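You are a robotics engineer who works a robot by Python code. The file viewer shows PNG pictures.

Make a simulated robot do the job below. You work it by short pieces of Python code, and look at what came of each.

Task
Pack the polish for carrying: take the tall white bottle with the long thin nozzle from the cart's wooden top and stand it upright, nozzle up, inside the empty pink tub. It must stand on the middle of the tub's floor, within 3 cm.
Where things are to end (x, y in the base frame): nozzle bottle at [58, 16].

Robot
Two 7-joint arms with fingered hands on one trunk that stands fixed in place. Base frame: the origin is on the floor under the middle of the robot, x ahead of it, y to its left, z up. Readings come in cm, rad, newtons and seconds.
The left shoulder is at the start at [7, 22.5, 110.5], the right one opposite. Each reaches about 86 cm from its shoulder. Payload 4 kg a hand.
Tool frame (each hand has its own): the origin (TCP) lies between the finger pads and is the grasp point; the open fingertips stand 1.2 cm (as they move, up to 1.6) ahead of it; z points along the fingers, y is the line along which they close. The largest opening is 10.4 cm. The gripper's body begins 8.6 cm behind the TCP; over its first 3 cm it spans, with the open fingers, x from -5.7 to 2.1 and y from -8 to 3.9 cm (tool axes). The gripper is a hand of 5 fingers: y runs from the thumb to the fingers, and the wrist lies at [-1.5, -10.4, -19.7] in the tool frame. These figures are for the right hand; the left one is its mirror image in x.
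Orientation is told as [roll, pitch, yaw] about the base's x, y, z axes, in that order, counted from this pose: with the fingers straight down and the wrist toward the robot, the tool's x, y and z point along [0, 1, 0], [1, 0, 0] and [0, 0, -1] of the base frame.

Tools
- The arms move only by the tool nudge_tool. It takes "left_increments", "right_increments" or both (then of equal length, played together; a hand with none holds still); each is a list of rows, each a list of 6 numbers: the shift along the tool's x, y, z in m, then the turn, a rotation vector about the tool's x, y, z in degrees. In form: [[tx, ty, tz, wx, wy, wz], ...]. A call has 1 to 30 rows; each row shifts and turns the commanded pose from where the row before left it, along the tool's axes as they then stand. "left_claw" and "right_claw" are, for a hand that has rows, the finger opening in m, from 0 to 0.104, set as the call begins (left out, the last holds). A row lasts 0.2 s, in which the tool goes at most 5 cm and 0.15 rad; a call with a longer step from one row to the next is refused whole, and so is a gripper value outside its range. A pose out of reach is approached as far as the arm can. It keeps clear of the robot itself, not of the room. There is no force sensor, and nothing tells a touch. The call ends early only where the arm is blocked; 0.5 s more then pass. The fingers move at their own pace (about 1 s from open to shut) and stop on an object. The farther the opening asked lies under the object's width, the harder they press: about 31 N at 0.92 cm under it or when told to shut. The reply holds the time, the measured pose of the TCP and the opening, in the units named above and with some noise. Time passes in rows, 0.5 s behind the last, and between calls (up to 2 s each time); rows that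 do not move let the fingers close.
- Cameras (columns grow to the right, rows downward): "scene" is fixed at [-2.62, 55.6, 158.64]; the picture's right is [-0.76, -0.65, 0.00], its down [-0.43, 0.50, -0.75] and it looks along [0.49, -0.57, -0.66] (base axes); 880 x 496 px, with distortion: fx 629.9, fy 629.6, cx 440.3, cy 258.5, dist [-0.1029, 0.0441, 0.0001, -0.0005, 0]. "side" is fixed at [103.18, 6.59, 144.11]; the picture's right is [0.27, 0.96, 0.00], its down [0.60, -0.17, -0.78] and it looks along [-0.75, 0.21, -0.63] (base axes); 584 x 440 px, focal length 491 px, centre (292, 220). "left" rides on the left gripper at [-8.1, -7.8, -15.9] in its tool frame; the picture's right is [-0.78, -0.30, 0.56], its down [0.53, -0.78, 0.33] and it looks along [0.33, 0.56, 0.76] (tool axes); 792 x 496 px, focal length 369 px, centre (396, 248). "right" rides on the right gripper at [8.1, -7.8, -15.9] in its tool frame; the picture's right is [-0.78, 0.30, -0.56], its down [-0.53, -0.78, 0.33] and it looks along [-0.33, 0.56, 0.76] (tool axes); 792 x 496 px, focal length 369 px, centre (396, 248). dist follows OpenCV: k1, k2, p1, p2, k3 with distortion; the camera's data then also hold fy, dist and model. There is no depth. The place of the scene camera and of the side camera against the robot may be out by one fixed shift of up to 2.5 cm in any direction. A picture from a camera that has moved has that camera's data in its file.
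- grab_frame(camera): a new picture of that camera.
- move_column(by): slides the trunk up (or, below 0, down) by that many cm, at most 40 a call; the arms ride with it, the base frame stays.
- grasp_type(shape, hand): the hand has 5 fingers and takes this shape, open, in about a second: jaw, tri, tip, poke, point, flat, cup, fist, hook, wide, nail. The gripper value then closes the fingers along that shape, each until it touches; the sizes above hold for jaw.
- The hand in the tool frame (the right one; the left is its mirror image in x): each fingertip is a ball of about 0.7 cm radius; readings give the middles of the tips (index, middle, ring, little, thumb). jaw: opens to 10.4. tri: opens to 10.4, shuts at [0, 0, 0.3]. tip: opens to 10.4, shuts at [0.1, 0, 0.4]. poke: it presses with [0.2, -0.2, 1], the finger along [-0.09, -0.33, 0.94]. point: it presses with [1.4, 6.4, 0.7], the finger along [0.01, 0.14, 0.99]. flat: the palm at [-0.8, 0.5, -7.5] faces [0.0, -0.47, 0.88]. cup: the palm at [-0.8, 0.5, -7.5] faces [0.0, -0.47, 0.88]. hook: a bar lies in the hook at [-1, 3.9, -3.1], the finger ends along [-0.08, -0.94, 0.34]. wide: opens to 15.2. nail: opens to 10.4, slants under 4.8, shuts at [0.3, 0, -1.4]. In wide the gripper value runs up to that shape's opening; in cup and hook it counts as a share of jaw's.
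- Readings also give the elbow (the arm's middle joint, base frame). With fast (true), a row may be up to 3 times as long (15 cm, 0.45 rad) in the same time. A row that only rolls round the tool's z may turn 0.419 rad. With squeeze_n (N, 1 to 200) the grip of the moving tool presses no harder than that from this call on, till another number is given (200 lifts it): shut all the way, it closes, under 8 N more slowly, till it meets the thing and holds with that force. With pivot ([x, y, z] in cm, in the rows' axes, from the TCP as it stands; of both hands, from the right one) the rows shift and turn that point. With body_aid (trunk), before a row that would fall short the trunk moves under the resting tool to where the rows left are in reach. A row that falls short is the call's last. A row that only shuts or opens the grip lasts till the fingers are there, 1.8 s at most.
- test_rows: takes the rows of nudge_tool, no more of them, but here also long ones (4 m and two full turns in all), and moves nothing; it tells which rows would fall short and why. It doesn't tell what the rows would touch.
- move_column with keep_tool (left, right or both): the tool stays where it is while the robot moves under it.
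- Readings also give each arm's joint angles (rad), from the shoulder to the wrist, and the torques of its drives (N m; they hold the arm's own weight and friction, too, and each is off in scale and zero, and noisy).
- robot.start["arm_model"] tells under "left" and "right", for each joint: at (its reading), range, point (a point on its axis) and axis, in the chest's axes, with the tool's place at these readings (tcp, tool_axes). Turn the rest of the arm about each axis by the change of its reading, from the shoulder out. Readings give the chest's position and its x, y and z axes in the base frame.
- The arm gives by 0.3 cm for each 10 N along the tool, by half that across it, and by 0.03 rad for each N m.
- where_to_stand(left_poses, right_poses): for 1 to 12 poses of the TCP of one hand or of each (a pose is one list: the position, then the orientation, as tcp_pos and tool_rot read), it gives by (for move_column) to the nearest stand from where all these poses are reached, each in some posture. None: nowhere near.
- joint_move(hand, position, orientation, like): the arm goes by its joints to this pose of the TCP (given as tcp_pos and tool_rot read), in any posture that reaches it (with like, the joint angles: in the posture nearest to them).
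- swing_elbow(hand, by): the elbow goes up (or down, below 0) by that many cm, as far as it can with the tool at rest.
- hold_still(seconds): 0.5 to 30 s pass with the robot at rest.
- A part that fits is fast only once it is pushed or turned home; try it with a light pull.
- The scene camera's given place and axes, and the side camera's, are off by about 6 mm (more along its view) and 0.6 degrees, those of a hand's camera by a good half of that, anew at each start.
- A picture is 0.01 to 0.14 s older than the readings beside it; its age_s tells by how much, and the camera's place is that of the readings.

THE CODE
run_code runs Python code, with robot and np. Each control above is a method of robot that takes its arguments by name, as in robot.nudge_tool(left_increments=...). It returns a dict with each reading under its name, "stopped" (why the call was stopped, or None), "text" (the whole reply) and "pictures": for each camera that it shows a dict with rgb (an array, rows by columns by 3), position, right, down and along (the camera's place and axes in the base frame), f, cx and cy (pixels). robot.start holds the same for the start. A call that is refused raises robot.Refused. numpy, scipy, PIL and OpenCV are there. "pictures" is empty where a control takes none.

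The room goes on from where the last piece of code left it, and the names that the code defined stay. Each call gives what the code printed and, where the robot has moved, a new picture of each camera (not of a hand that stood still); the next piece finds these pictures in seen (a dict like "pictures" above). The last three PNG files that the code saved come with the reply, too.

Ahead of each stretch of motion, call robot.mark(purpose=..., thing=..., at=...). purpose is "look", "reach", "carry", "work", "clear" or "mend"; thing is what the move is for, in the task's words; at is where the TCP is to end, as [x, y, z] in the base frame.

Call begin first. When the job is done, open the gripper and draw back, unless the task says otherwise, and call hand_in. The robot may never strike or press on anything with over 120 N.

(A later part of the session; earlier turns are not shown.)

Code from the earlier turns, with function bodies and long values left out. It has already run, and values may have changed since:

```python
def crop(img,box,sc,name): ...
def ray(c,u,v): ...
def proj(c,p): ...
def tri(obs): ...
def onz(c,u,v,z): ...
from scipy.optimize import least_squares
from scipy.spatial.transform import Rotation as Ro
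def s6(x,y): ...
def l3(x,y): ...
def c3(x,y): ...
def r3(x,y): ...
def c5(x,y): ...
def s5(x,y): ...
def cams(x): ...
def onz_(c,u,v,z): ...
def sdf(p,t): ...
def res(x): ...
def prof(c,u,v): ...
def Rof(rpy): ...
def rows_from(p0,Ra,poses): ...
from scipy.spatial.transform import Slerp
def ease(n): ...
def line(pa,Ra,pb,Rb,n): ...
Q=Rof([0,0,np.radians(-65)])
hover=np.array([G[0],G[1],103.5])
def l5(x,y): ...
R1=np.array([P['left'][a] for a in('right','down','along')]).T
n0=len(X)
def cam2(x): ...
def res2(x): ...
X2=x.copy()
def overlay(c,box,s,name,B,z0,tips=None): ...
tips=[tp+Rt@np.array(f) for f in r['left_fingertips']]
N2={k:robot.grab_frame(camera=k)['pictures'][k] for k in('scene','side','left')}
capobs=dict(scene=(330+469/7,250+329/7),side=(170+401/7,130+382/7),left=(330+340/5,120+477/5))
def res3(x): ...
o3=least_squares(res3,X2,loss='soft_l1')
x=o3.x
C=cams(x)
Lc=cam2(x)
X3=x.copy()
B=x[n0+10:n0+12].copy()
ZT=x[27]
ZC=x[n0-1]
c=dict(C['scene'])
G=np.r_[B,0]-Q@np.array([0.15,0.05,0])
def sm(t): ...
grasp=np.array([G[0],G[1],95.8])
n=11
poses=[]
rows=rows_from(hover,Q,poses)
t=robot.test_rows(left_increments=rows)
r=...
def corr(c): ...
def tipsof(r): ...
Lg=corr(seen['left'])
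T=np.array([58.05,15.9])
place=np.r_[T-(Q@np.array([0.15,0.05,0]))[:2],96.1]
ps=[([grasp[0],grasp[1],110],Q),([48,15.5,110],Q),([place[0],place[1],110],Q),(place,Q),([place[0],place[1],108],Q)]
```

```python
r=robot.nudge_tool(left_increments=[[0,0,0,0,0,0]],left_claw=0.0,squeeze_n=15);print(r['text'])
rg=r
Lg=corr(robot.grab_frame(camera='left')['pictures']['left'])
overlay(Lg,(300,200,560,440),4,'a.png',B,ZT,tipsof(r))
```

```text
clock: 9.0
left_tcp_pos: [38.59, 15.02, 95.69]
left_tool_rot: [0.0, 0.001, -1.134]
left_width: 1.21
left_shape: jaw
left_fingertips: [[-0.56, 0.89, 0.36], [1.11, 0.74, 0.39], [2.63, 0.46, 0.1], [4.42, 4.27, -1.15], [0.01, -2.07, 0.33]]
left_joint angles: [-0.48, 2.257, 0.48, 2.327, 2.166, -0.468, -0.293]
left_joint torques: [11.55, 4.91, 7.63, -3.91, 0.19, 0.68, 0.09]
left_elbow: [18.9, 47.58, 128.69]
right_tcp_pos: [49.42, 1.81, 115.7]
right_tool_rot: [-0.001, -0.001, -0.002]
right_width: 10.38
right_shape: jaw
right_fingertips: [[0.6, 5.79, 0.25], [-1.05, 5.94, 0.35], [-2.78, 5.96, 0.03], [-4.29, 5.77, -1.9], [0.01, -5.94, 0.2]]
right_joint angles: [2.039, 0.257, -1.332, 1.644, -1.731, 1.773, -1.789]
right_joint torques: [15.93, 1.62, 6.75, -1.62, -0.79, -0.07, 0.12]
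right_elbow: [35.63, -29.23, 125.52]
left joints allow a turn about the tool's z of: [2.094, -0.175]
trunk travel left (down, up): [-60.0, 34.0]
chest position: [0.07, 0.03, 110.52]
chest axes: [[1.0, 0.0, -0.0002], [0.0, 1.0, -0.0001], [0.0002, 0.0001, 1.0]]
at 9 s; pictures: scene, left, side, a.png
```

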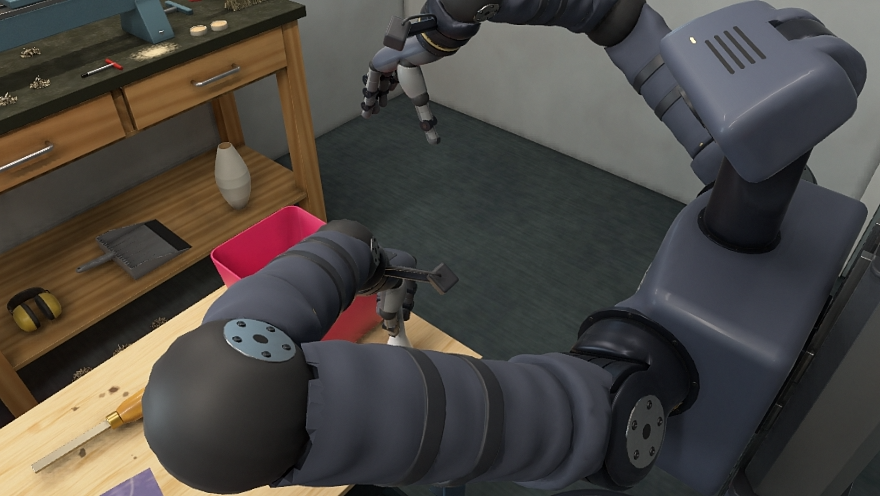

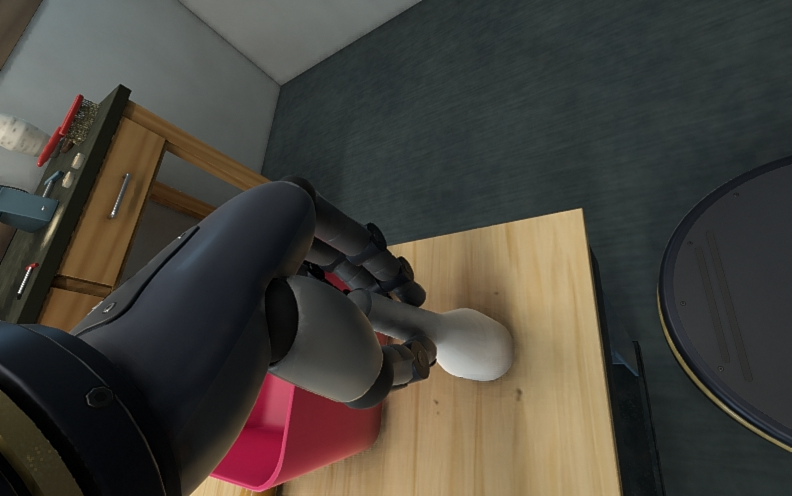

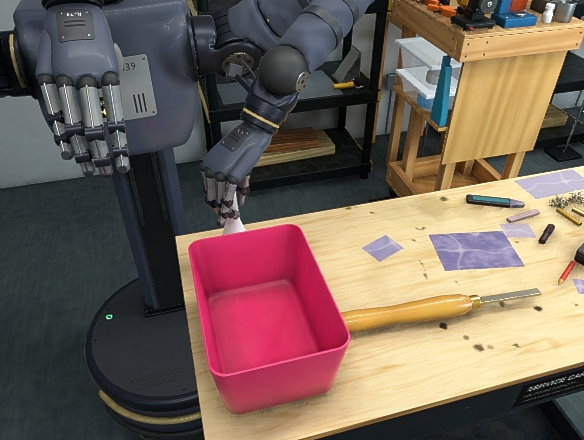

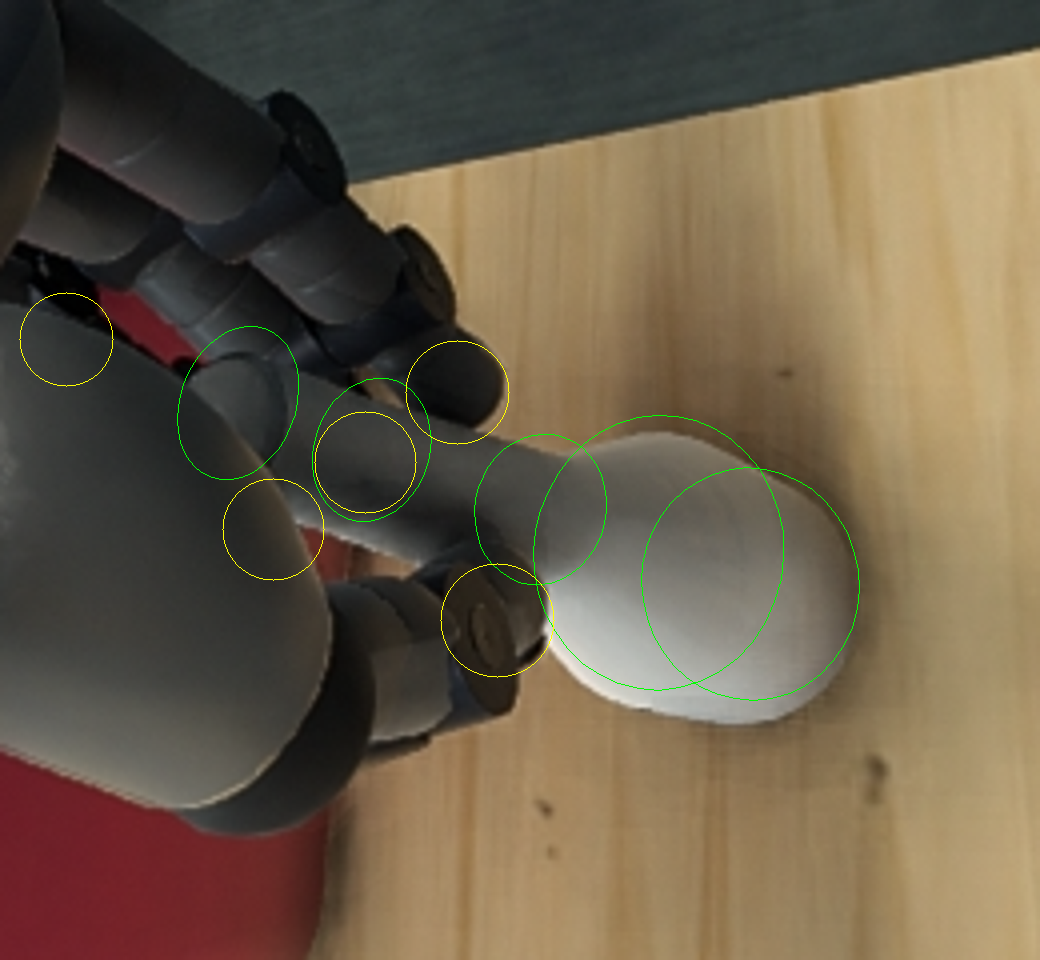

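```python
Lgrip=Lg
up=np.array([grasp[0]+1.0,grasp[1],109.8]);n=9
poses=[]
for i in range(1,n+1):
    t=i/n;p=grasp.copy();p[2]+=(up[2]-grasp[2])*sm(t);p[0]+=1.0*sm((t-.5)/.5);poses.append((p,Q))
robot.mark(purpose='carry',thing='nozzle bottle',at=[float(v) for v in place])
r=robot.nudge_tool(left_increments=rows_from(grasp,Q,poses));print(r['text'])
cmd=(up,Q)
Lg=corr(robot.grab_frame(camera='left')['pictures']['left'])
off=Q@np.array([0.2,-0.42,0])
tp=np.array(r['left_tcp_pos']);Bh=(tp+off)[:2];z0=ZT+tp[2]-95.69
overlay(Lg,(300,200,560,440),4,'a.png',Bh,z0,tipsof(r))
c=dict(C['side']);c['rgb']=robot.grab_frame(camera='side')['pictures']['side']['rgb'];overlay(c,(170,90,310,250),6,'b.png',Bh,z0)
```

```text
clock: 11.3
left_tcp_pos: [39.55, 14.98, 109.73]
left_tool_rot: [0.0, 0.001, -1.134]
left_width: 0.87
left_shape: jaw
left_fingertips: [[-0.66, 0.92, 0.5], [1.03, 0.91, 0.41], [2.69, 0.21, 0.05], [4.29, 3.82, -1.2], [0.1, -1.72, 0.33]]
left_joint angles: [-0.316, 2.236, 0.73, 2.11, 2.48, -0.881, -0.354]
left_joint torques: [12.13, 5.37, 7.83, -6.24, 0.34, 0.75, 0.01]
left_elbow: [15.13, 47.6, 130.56]
right_tcp_pos: [49.42, 1.8, 115.71]
right_tool_rot: [-0.001, -0.001, -0.002]
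right_width: 10.38
right_shape: jaw
right_fingertips: [[0.6, 5.79, 0.25], [-1.05, 5.94, 0.35], [-2.78, 5.96, 0.03], [-4.29, 5.77, -1.9], [0.01, -5.94, 0.2]]
right_joint angles: [2.039, 0.257, -1.332, 1.644, -1.731, 1.773, -1.789]
right_joint torques: [15.9, 1.57, 6.6, -1.48, -0.81, -0.09, 0.19]
right_elbow: [35.61, -28.93, 125.57]
left joints allow a turn about the tool's z of: [1.92, -1.92]
trunk travel left (down, up): [-60.0, 34.0]
chest position: [0.08, 0.02, 110.56]
chest axes: [[1.0, 0.0, -0.0003], [0.0, 1.0, -0.0001], [0.0003, 0.0001, 1.0]]
at 11 s; pictures: scene, left, side, a.png, b.png
```

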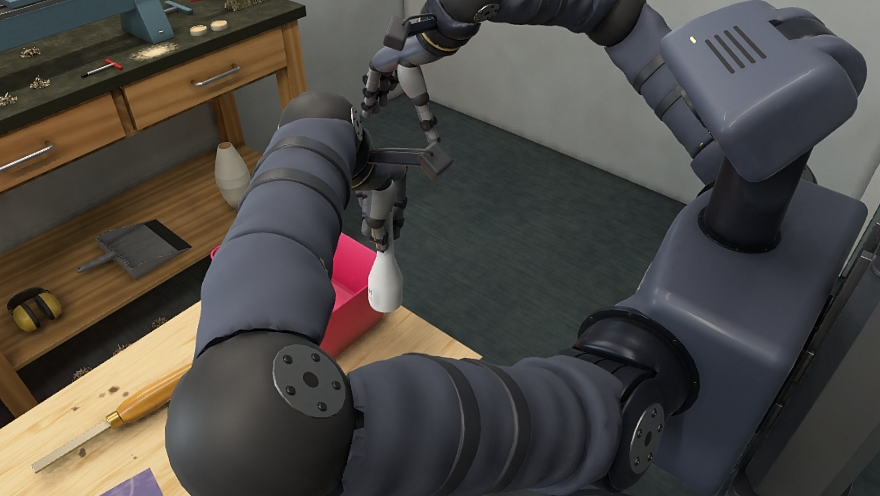

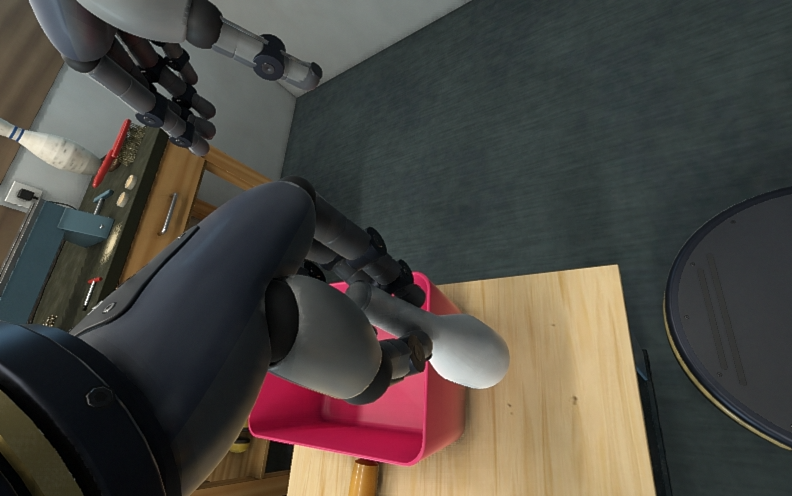

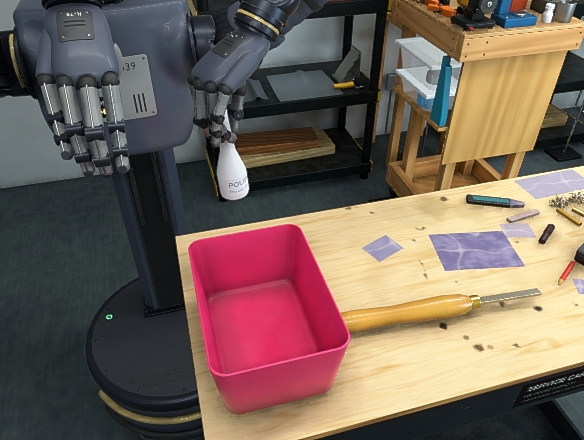

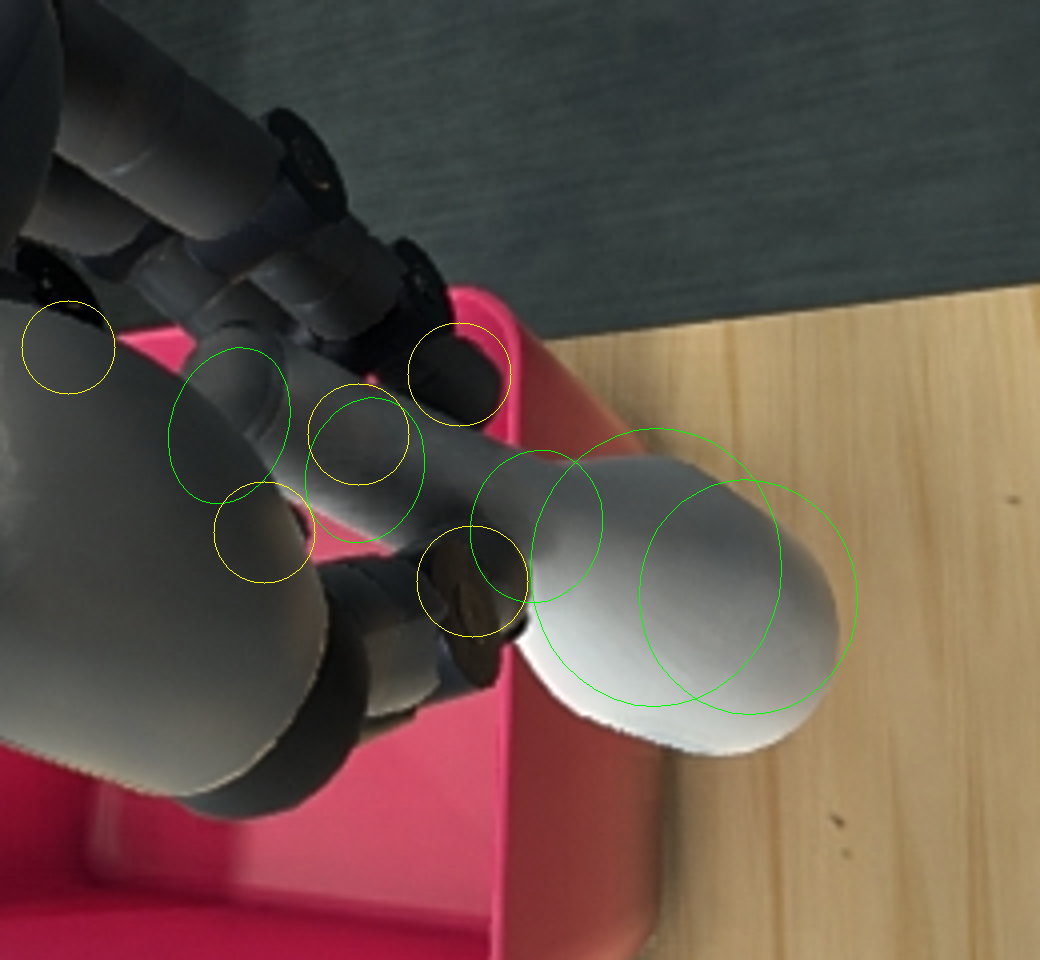

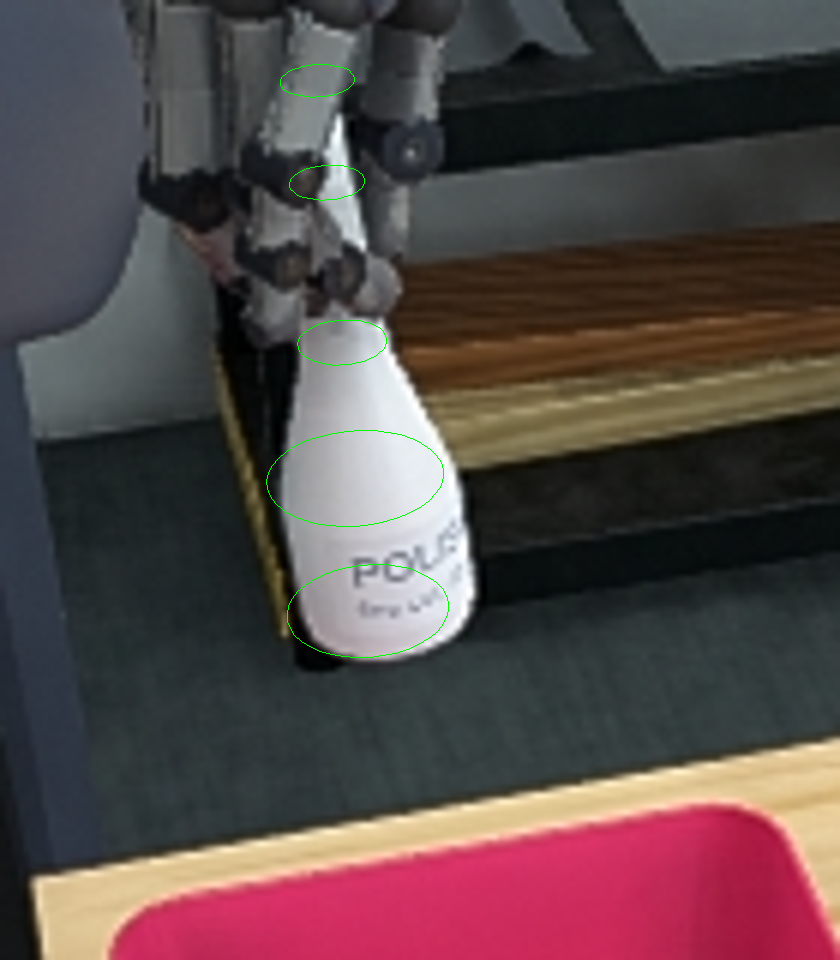

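```python
Sc=dict(C['scene']);Sc['rgb']=robot.grab_frame(camera='scene')['pictures']['scene']['rgb']
Sd=c
Lup=Lg
def outline(img,box,seed,thr_fn):
    pass
crop(Sc['rgb'],(345,195,425,325),8,'a.png')
crop(Sd['rgb'],(195,100,275,210),9,'b.png')
crop(Lup['rgb'],(330,265,530,405),6,'c.png')
```

```text
at 11 s; pictures: a.png, b.png, c.png
```

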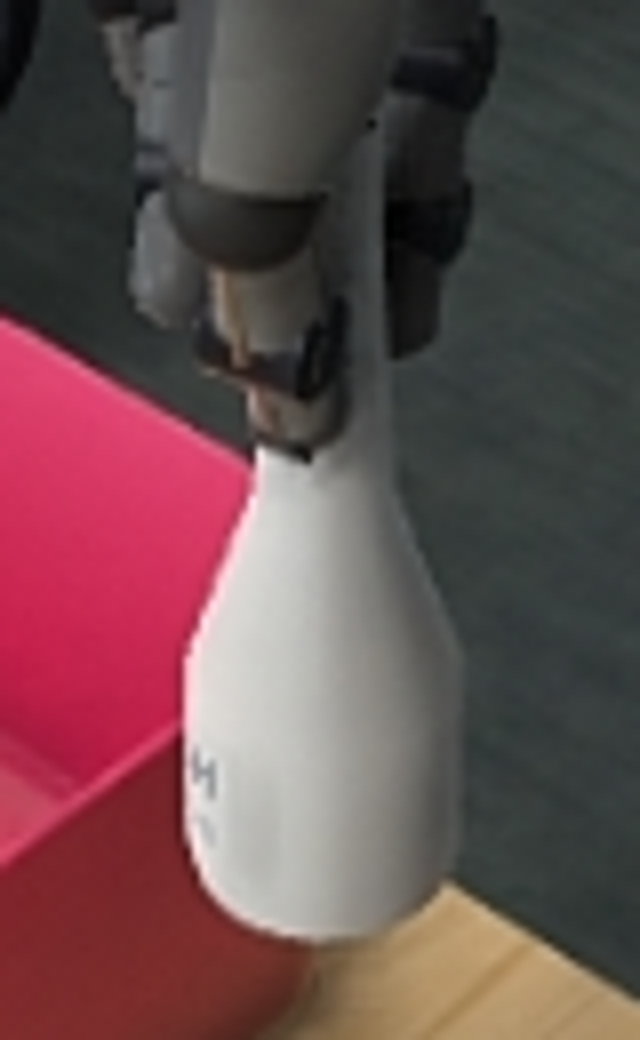

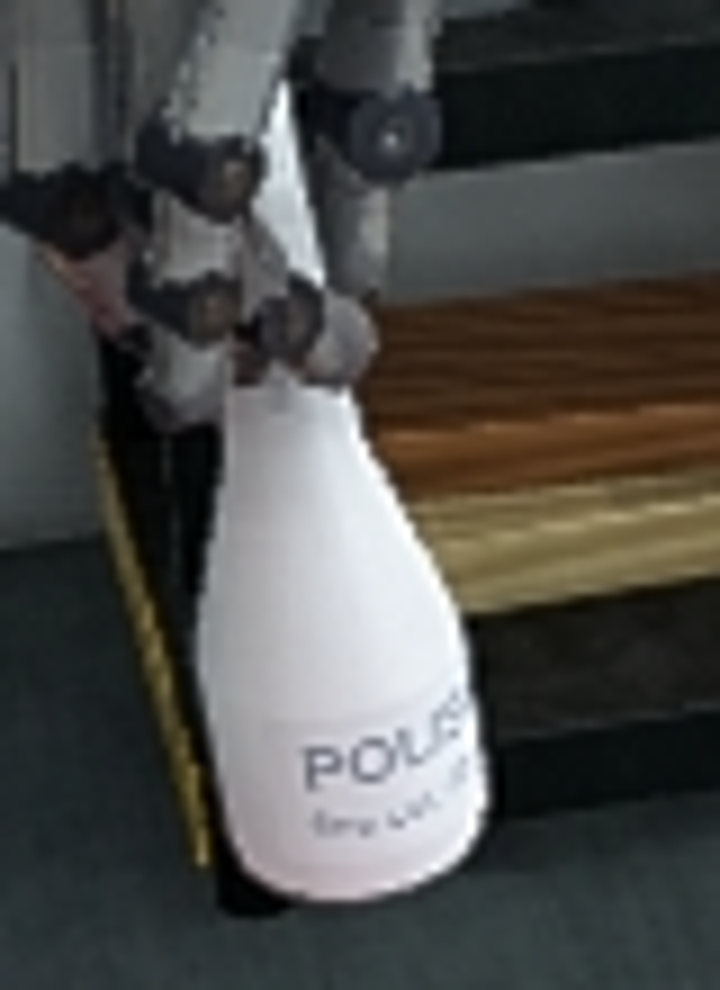

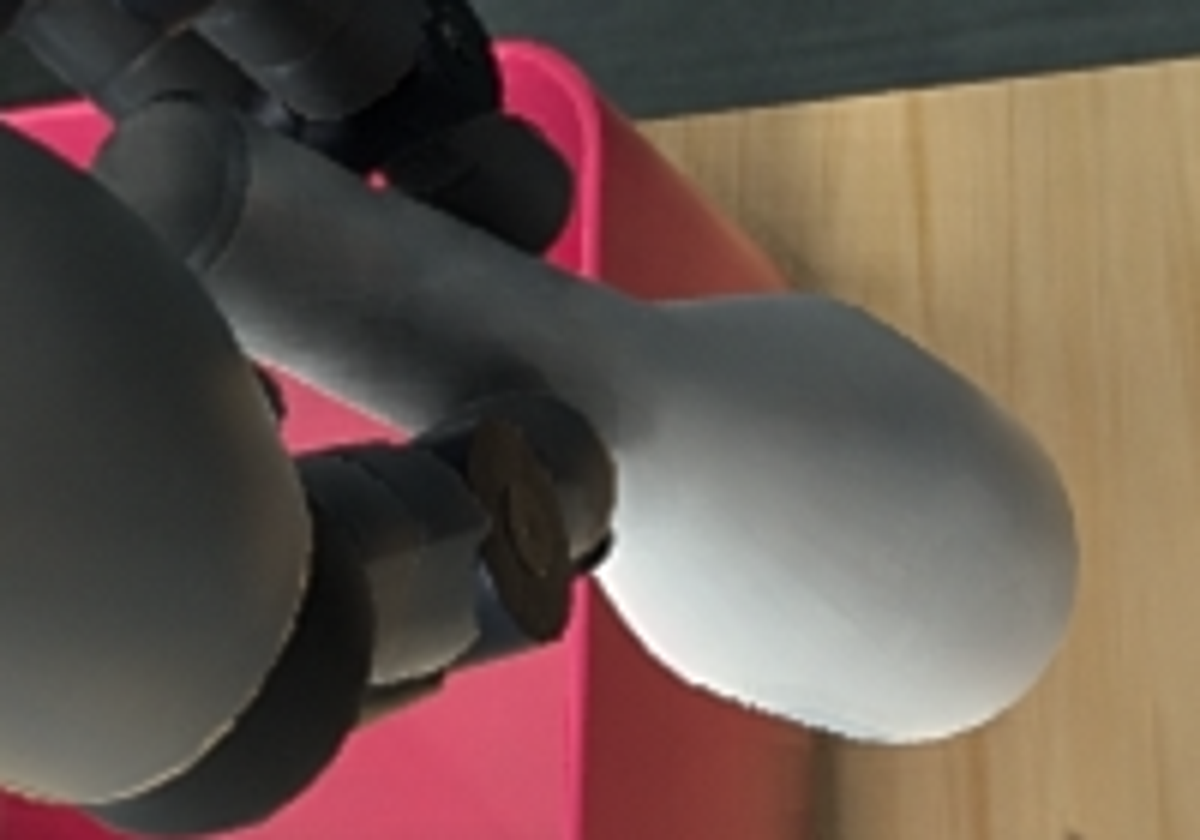

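```python
H=ZC-ZT
def sil(c,uv,base,ax,pr):
    o,d=ray(c,*uv)
    t0=(base+ax*7-o)@d
    t=t0+np.linspace(-12,12,1201);p=o+t[:,None]*d-base
    hh=p@ax;rr=np.linalg.norm(p-hh[:,None]*ax,axis=1)
    r0,r1,h1,r2,h2,r3_=pr
    poly=np.array([[0,0],[r0-.25,0],[r0,.25],[r1,h1],[r2,h2],[r3_,H-.15],[r3_-.15,H],[0,H]])
    q=np.c_[rr,hh];best=np.full(len(t),1e9)
    for a,b in zip(poly[:-1],poly[1:]):
        s=np.clip((q-a)@(b-a)/((b-a)@(b-a)),0,1);best=np.minimum(best,np.linalg.norm(q-a-s[:,None]*(b-a),axis=1))
    inside=(hh>0)&(hh<H)&(rr<np.interp(hh,poly[1:-1,1],poly[1:-1,0]))
    return np.where(inside,-best,best).min()
stand=[(Lc,(330+a/5,120+b/5)) for a,b in [(355,424),(450,484),(550,553),(600,583),(660,590),(710,599),(780,655),(830,715),(838,760),(810,830),(740,862),(660,842),(590,798),(550,735),(525,682),(430,614),(340,548),(293,490)]]
stand+=[(C['scene'],(330+a/7,250+b/7)) for a,b in [(426,450),(428,590),(405,645),(386,700),(389,800),(405,870),(490,911),(570,888),(606,820),(602,700),(570,635),(542,585),(520,440),(511,340)]]
f=least_squares(lambda p:[sil(c_,uv,np.r_[B,ZT],np.array([0,0,1.]),p) for c_,uv in stand],[2.2,2.25,4.1,1.1,8,.83],diff_step=1e-3)
PR=f.x;print(PR,np.abs(f.fun).max())
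held=[(Lup,(330+a/6,265+b/6)) for a,b in [(185,91),(115,130),(300,145),(450,218),(600,285),(700,299),(820,296),(920,355),(1020,440),(1080,560),(1040,680),(910,744),(790,722),(680,675),(620,615),(400,428),(280,370)]]
held+=[(Sc,(345+a/8,195+b/8)) for a,b in [(256,480),(220,570),(186,670),(184,800),(210,890),(320,942),(420,910),(461,820),(464,660),(430,575),(396,490),(386,300),(383,160)]]
held+=[(Sd,(195+a/9,100+b/9)) for a,b in [(226,420),(212,530),(195,650),(212,770),(240,865),(350,903),(450,868),(490,790),(468,640),(415,530),(358,410),(322,260),(290,100)]]
def fitpose(obs,b0):
    def F(p):
        ax=np.array([p[3],p[4],1.]);ax/=np.linalg.norm(ax)
        return [sil(c_,uv,p[:3],ax,PR) for c_,uv in obs]
    f=least_squares(lambda p:F(p-1),np.r_[b0,0,0]+1,diff_step=1e-4,loss='soft_l1',f_scale=.1);p=f.x-1
    ax=np.array([p[3],p[4],1.]);return p[:3],ax/np.linalg.norm(ax),f.fun
base,ax,e=fitpose(held,np.r_[Bh,z0]);print(base,ax,np.degrees(np.arccos(ax[2])),e.round(2));print('expected',Bh,z0)
for nm,ob in (('left only',held[:17]),('fixed only',held[17:])):
    b_,a_,e_=fitpose(ob,base);print(nm,b_,a_)
Rt=Rof(r['left_tool_rot']);tp=np.array(r['left_tcp_pos'])
bt=Rt.T@(base-tp);at=Rt.T@ax;print('in tool',bt,at)
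```

```text
[2.219 2.245 3.89  1.018 7.881 0.855] 0.09114242976072841
[39.918 16.047 98.638] [-0.013 -0.07   0.997] 4.104294270835213 [-0.02  0.01 -0.09 -0.07 -0.01 -0.03 -0.06 -0.15 -0.25 -0.04  0.01  0.03  0.09  0.03  0.07 -0.02 -0.05 -0.01 -0.01 -0.07  0.01 -0.07  0.08  0.04  0.07  0.07
  0.05  0.03  0.   -0.01  0.03  0.12  0.09  0.14  0.08  0.03 -0.    0.03  0.03  0.02  0.07 -0.03 -0.04]
expected [39.554 15.445] 98.68084624191161
left only [40.123 16.112 98.266] [-0.001 -0.085  0.996]
fixed only [39.875 15.999 98.609] [-0.008 -0.068  0.998]
in tool [ 0.784 -0.8   11.093] [-0.041  0.057 -0.997]
at 11 s; pictures: none, as the robot has not moved
```

```python
print('floor corners',tri([(C['scene'],*c5(553,355)),(C['right'],*r3(797,462))]),tri([(C['side'],*s5(610,402)),(C['right'],*r3(112,680))]))
axw=Q@at;v=np.cross(axw,[0,0,1]);Q2=Ro.from_rotvec(v/np.linalg.norm(v)*np.arcsin(np.linalg.norm(v))).as_matrix()@Q
zf=ZT+0.3
place=np.r_[T,zf]-Q2@bt+[0,0,0.1];print(place)
n=19;sl=Slerp([0,1],Ro.from_matrix([Q,Q2]));poses=[]
for i in range(1,n+1):
    t=i/n;p=up.copy();s=sm(t/0.58)
    p[:2]+=(place[:2]-up[:2])*s
    u=np.clip((t-0.3)/0.7,0,1);w=6*u**2-8*u**3+3*u**4   # slow ending
    p[2]+=(place[2]-up[2])*w
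    poses.append((p,sl(float(s)).as_matrix()))
print(np.array([p+R_@bt for p,R_ in poses]).round(2))
rows=rows_from(up,Q,poses)
t=robot.test_rows(left_increments=rows);print(t['text'])
if 'every row is in reach' in t['text']:
    robot.mark(purpose='carry',thing='nozzle bottle',at=[float(v) for v in place])
    r=robot.nudge_tool(left_increments=rows);print(r['text'])
    cmd=(place,Q2)
    Lp=corr(robot.grab_frame(camera='left')['pictures']['left'])
    Sd=dict(C['side']);Sd['rgb']=robot.grab_frame(camera='side')['pictures']['side']['rgb']
    crop(Lp['rgb'],(330,265,530,405),6,'a.png');crop(Sd['rgb'],(215,220,325,360),7,'b.png')
```

```text
floor corners (array([67.98,  9.23, 85.16]), [0.07, 0.07]) (array([48.34, 22.08, 85.79]), [0.12, 0.12])
[57.824 15.617 96.185]
[[40.31 16.07 98.7 ]
 [41.46 16.06 98.7 ]
 [43.19 16.04 98.69]
 [45.33 16.02 98.69]
 [47.71 16.   98.68]
 [50.18 15.98 98.63]
 [52.56 15.95 97.98]
 [54.71 15.93 96.75]
 [56.44 15.92 95.14]
 [57.61 15.9  93.35]
 [58.05 15.9  91.55]
 [58.05 15.9  89.85]
 [58.05 15.9  88.35]
 [58.05 15.9  87.12]
 [58.05 15.9  86.19]
 [58.05 15.9  85.56]
 [58.05 15.9  85.21]
 [58.05 15.9  85.06]
 [58.05 15.9  85.04]]
every row is in reach
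left fingertips at the last pose, as now bent (base frame): [[57.7, 14.5, 95.7], [59.3, 15.2, 95.8], [60.4, 16.5, 96.1], [63.4, 14.0, 97.4], [57.3, 17.1, 95.7]]
clock: 15.2
left_tcp_pos: [57.84, 15.56, 96.26]
left_tool_rot: [-0.037, -0.062, -1.129]
left_width: 0.78
left_shape: jaw
left_fingertips: [[-0.68, 0.85, 0.48], [1.09, 0.81, 0.38], [2.69, 0.21, 0.05], [4.3, 3.26, -1.2], [0.02, -1.77, 0.37]]
left_joint angles: [-1.082, 2.384, 0.977, 1.553, 2.419, -0.773, -0.721]
left_joint torques: [20.51, 2.94, 9.29, -4.03, 0.4, 0.44, -0.07]
left_elbow: [29.74, 43.94, 121.47]
right_tcp_pos: [49.38, 1.8, 115.73]
right_tool_rot: [-0.001, -0.001, -0.002]
right_width: 10.38
right_shape: jaw
right_fingertips: [[0.6, 5.79, 0.25], [-1.05, 5.94, 0.35], [-2.78, 5.96, 0.03], [-4.29, 5.77, -1.9], [0.01, -5.94, 0.2]]
right_joint angles: [2.037, 0.257, -1.333, 1.646, -1.733, 1.773, -1.789]
right_joint torques: [15.35, 2.22, 6.46, -1.09, -0.86, -0.08, 0.22]
right_elbow: [35.61, -28.93, 125.57]
left joints allow a turn about the tool's z of: [0.524, -0.524]
trunk travel left (down, up): [-60.0, 34.0]
chest position: [0.04, -0.09, 110.51]
chest axes: [[1.0, 0.0, 0.0002], [0.0, 1.0, 0.0], [-0.0002, 0.0, 1.0]]
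at 15 s; pictures: scene, left, side, a.png, b.png
```

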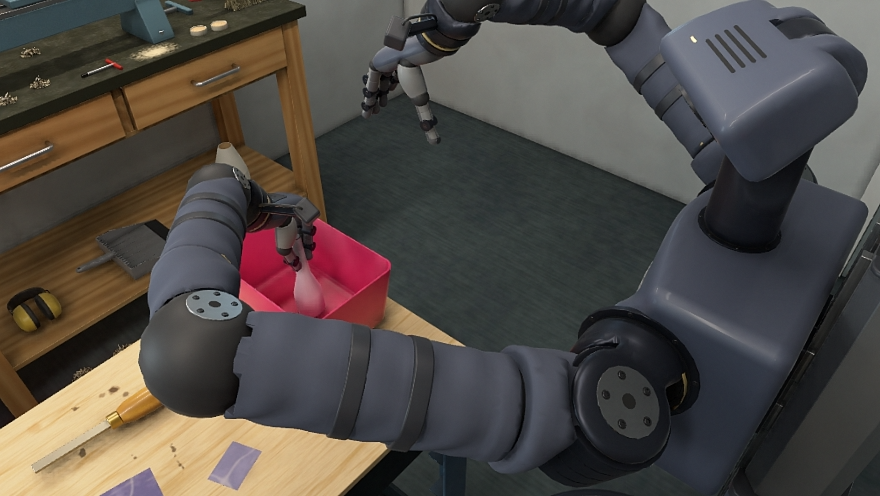

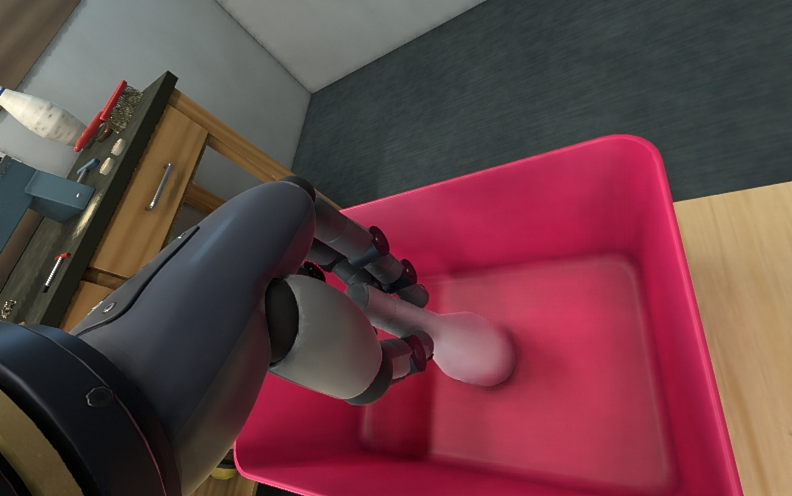

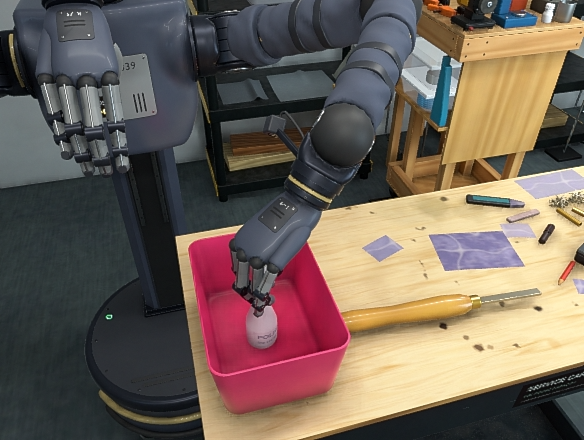

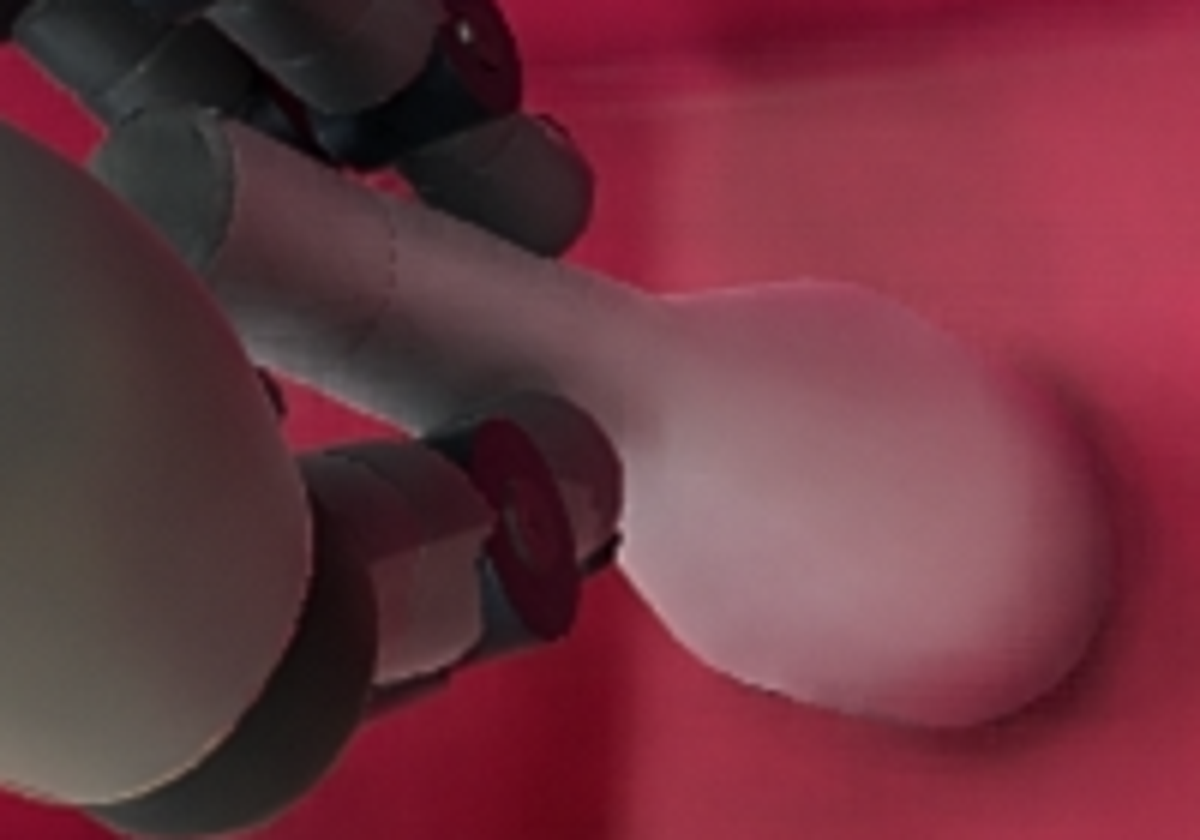

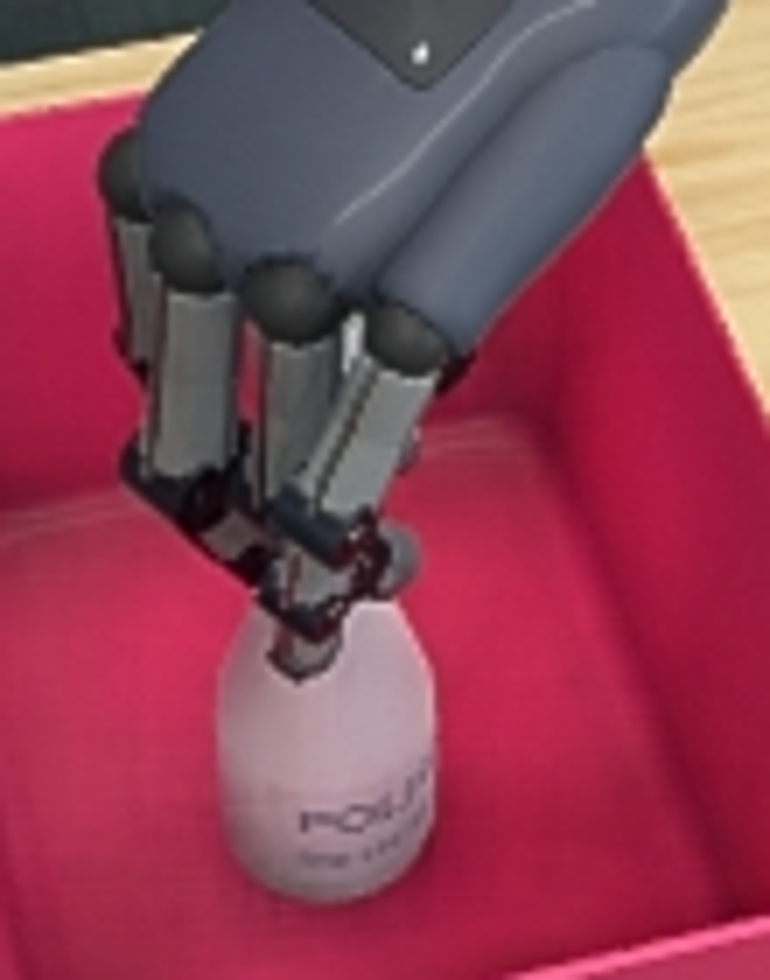

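```python
ob=[(Lp,(330+a/6,265+b/6)) for a,b in [(180,106),(110,135),(300,150),(450,217),(600,275),(700,292),(820,280),(920,320),(1112,550),(1070,665),(950,727),(800,700),(700,660),(640,590),(400,425),(290,376)]]
ob+=[(Sd,(215+a/7,220+b/7)) for a,b in [(245,615),(217,700),(220,790),(240,865),(330,903),(405,872),(437,790),(436,690),(410,625)]]
b2,a2,e=fitpose(ob,np.r_[T,zf]);print(b2,a2,np.degrees(np.arccos(a2[2])),e.round(2))
Rt=Rof(r['left_tool_rot']);tp=np.array(r['left_tcp_pos']);print('in tool',Rt.T@(b2-tp),Rt.T@a2,'before',bt,at)
# floor height from the light band at the floor's edge, seen by both hand cameras
crop(Lp['rgb'],(340,220,740,496),3,'a.png')
```

```text
[57.741 15.626 85.033] [0.032 0.016 0.999] 2.0617948397532624 [-0.05  0.02 -0.03 -0.04  0.02 -0.03 -0.03 -0.08 -0.01  0.01  0.02  0.04  0.03  0.   -0.04 -0.08  0.09 -0.01  0.04  0.03  0.02 -0.04 -0.01 -0.05  0.02]
in tool [ 0.353 -0.797 11.194] [-0.001  0.061 -0.998] before [ 0.784 -0.8   11.093] [-0.041  0.057 -0.997]
at 15 s; pictures: a.png
```

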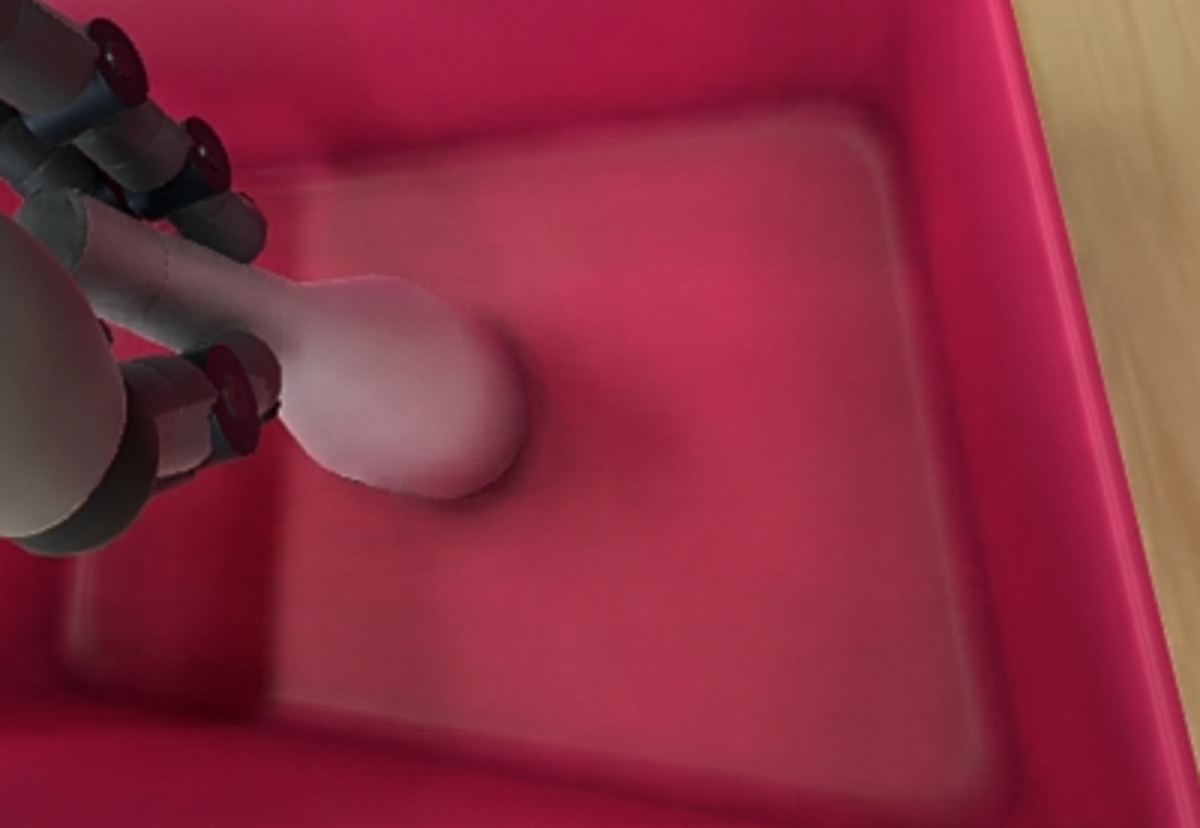

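```python
seat=place+np.array([-0.2,-0.1,-0.2])
robot.mark(purpose='carry',thing='nozzle bottle',at=[float(v) for v in seat])
r=robot.nudge_tool(left_increments=rows_from(place,Q2,line(place,Q2,seat,Q2,2)));print(r['left_tcp_pos'],r['left_width'],r['stopped'])
away=np.array([50,27,110.])
robot.mark(purpose='clear',thing='nozzle bottle',at=[float(v) for v in away])
r=robot.nudge_tool(left_increments=[[0,0,0,0,0,0]],left_claw=0.06);print(r['text'])
cmd=(seat,Q2)
```

```text
[57.67, 15.36, 96.26] 0.78 None
clock: 17.8
left_tcp_pos: [57.73, 15.5, 95.93]
left_tool_rot: [-0.04, -0.059, -1.131]
left_width: 6.03
left_shape: jaw
left_fingertips: [[-0.67, 3.67, 0.37], [1.11, 3.71, 0.43], [2.65, 3.78, 0.12], [4.38, 4.26, -1.25], [0.13, -3.79, 0.26]]
left_joint angles: [-1.082, 2.382, 0.972, 1.566, 2.414, -0.763, -0.716]
left_joint torques: [21.64, 2.95, 9.93, -3.88, 0.54, 0.54, 0.04]
left_elbow: [29.39, 44.17, 121.43]
right_tcp_pos: [49.42, 1.81, 115.71]
right_tool_rot: [-0.001, -0.001, -0.002]
right_width: 10.38
right_shape: jaw
right_fingertips: [[0.6, 5.79, 0.25], [-1.05, 5.94, 0.35], [-2.78, 5.96, 0.03], [-4.29, 5.77, -1.9], [0.01, -5.94, 0.2]]
right_joint angles: [2.037, 0.257, -1.333, 1.646, -1.733, 1.773, -1.789]
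right_joint torques: [15.22, 1.59, 6.87, -1.4, -0.8, -0.02, 0.19]
right_elbow: [35.61, -28.93, 125.57]
left joints allow a turn about the tool's z of: [0.524, -0.524]
trunk travel left (down, up): [-60.0, 34.0]
chest position: [0.07, -0.08, 110.5]
chest axes: [[1.0, 0.0, -0.0002], [0.0, 1.0, -0.0001], [0.0002, 0.0001, 1.0]]
at 18 s; pictures: scene, left, side
```

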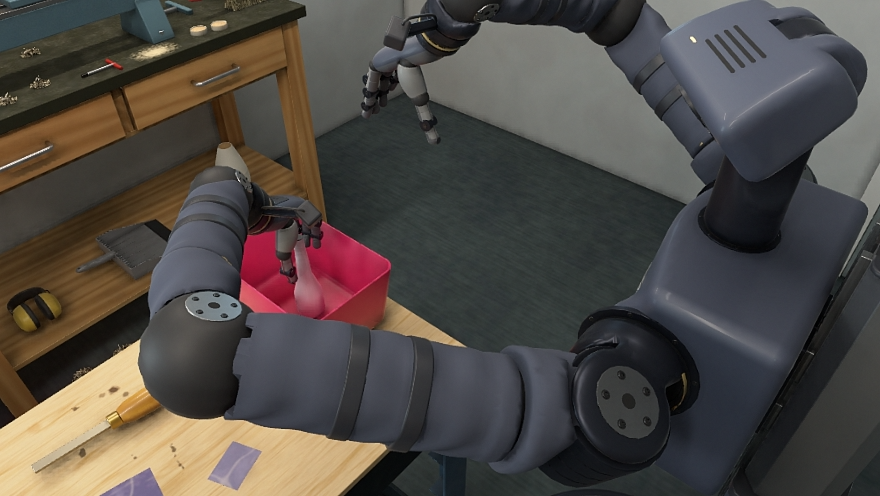

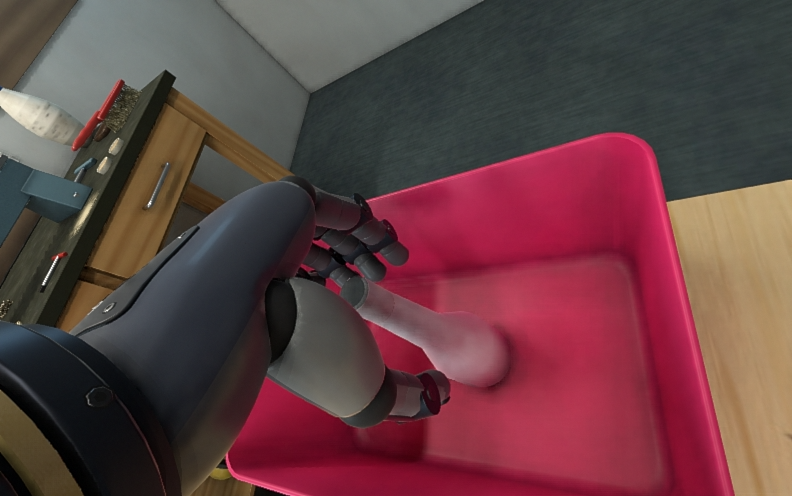

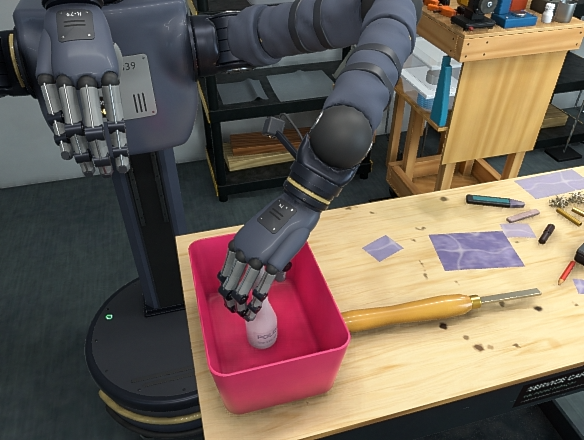

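```python
n=12;poses=[]
for i in range(1,n+1):
    t=i/n;p=seat.copy();p[2]+=(away[2]-seat[2])*sm(t/0.75);p[:2]+=(away[:2]-seat[:2])*sm((t-0.4)/0.6);poses.append((p,Q2))
print(np.array([p for p,_ in poses]).round(1))
rows=rows_from(seat,Q2,poses)
t=robot.test_rows(left_increments=rows);print(t['text'])
if 'every row is in reach' in t['text']:
    robot.mark(purpose='clear',thing='nozzle bottle',at=[float(v) for v in away])
    r=robot.nudge_tool(left_increments=rows);print(r['text'])
    F={k:robot.grab_frame(camera=k)['pictures'][k] for k in('side','left','right')}
    Sd=dict(C['side']);Sd['rgb']=F['side']['rgb'];overlay(Sd,(175,215,365,425),5,'a.png',np.array([58,16.]),85.0)
    Rc=dict(C['right']);Rc['rgb']=F['right']['rgb'];overlay(Rc,(0,60,330,390),3,'b.png',np.array([58,16.]),85.0)
```

```text
[[ 57.6  15.5  96.5]
 [ 57.6  15.5  97.8]
 [ 57.6  15.5  99.6]
 [ 57.6  15.5 101.8]
 [ 57.6  15.5 104.2]
 [ 57.1  16.4 106.4]
 [ 55.9  18.1 108.2]
 [ 54.4  20.3 109.5]
 [ 52.9  22.7 110. ]
 [ 51.4  24.8 110. ]
 [ 50.4  26.4 110. ]
 [ 50.   27.  110. ]]
every row is in reach
left fingertips at the last pose, as now bent (base frame): [[51.1, 23.3, 109.8], [52.7, 24.1, 109.7], [54.1, 24.6, 110.0], [55.7, 25.0, 111.2], [48.4, 30.4, 109.4]]
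clock: 20.5
left_tcp_pos: [50.29, 26.98, 109.81]
left_tool_rot: [-0.036, -0.061, -1.131]
left_width: 6.04
left_shape: jaw
left_fingertips: [[-0.67, 3.67, 0.37], [1.11, 3.71, 0.43], [2.67, 3.7, 0.05], [4.3, 4.01, -1.16], [0.13, -3.79, 0.26]]
left_joint angles: [-0.726, 2.073, 0.995, 1.62, 2.424, -1.204, -0.7]
left_joint torques: [15.66, 7.44, 9.92, -4.54, 0.73, 0.51, 0.07]
left_elbow: [19.5, 50.7, 122.92]
right_tcp_pos: [49.4, 1.82, 115.71]
right_tool_rot: [-0.001, -0.001, -0.002]
right_width: 10.38
right_shape: jaw
right_fingertips: [[0.6, 5.79, 0.25], [-1.05, 5.94, 0.35], [-2.78, 5.96, 0.03], [-4.29, 5.77, -1.9], [0.01, -5.94, 0.2]]
right_joint angles: [2.037, 0.257, -1.333, 1.646, -1.733, 1.773, -1.789]
right_joint torques: [15.57, 1.81, 6.67, -1.37, -0.79, -0.12, 0.16]
right_elbow: [35.61, -28.93, 125.57]
left joints allow a turn about the tool's z of: [1.396, -2.793]
trunk travel left (down, up): [-60.0, 34.0]
chest position: [0.06, -0.07, 110.5]
chest axes: [[1.0, 0.0, -0.0001], [0.0, 1.0, -0.0002], [0.0001, 0.0002, 1.0]]
at 21 s; pictures: scene, left, side, a.png, b.png
```

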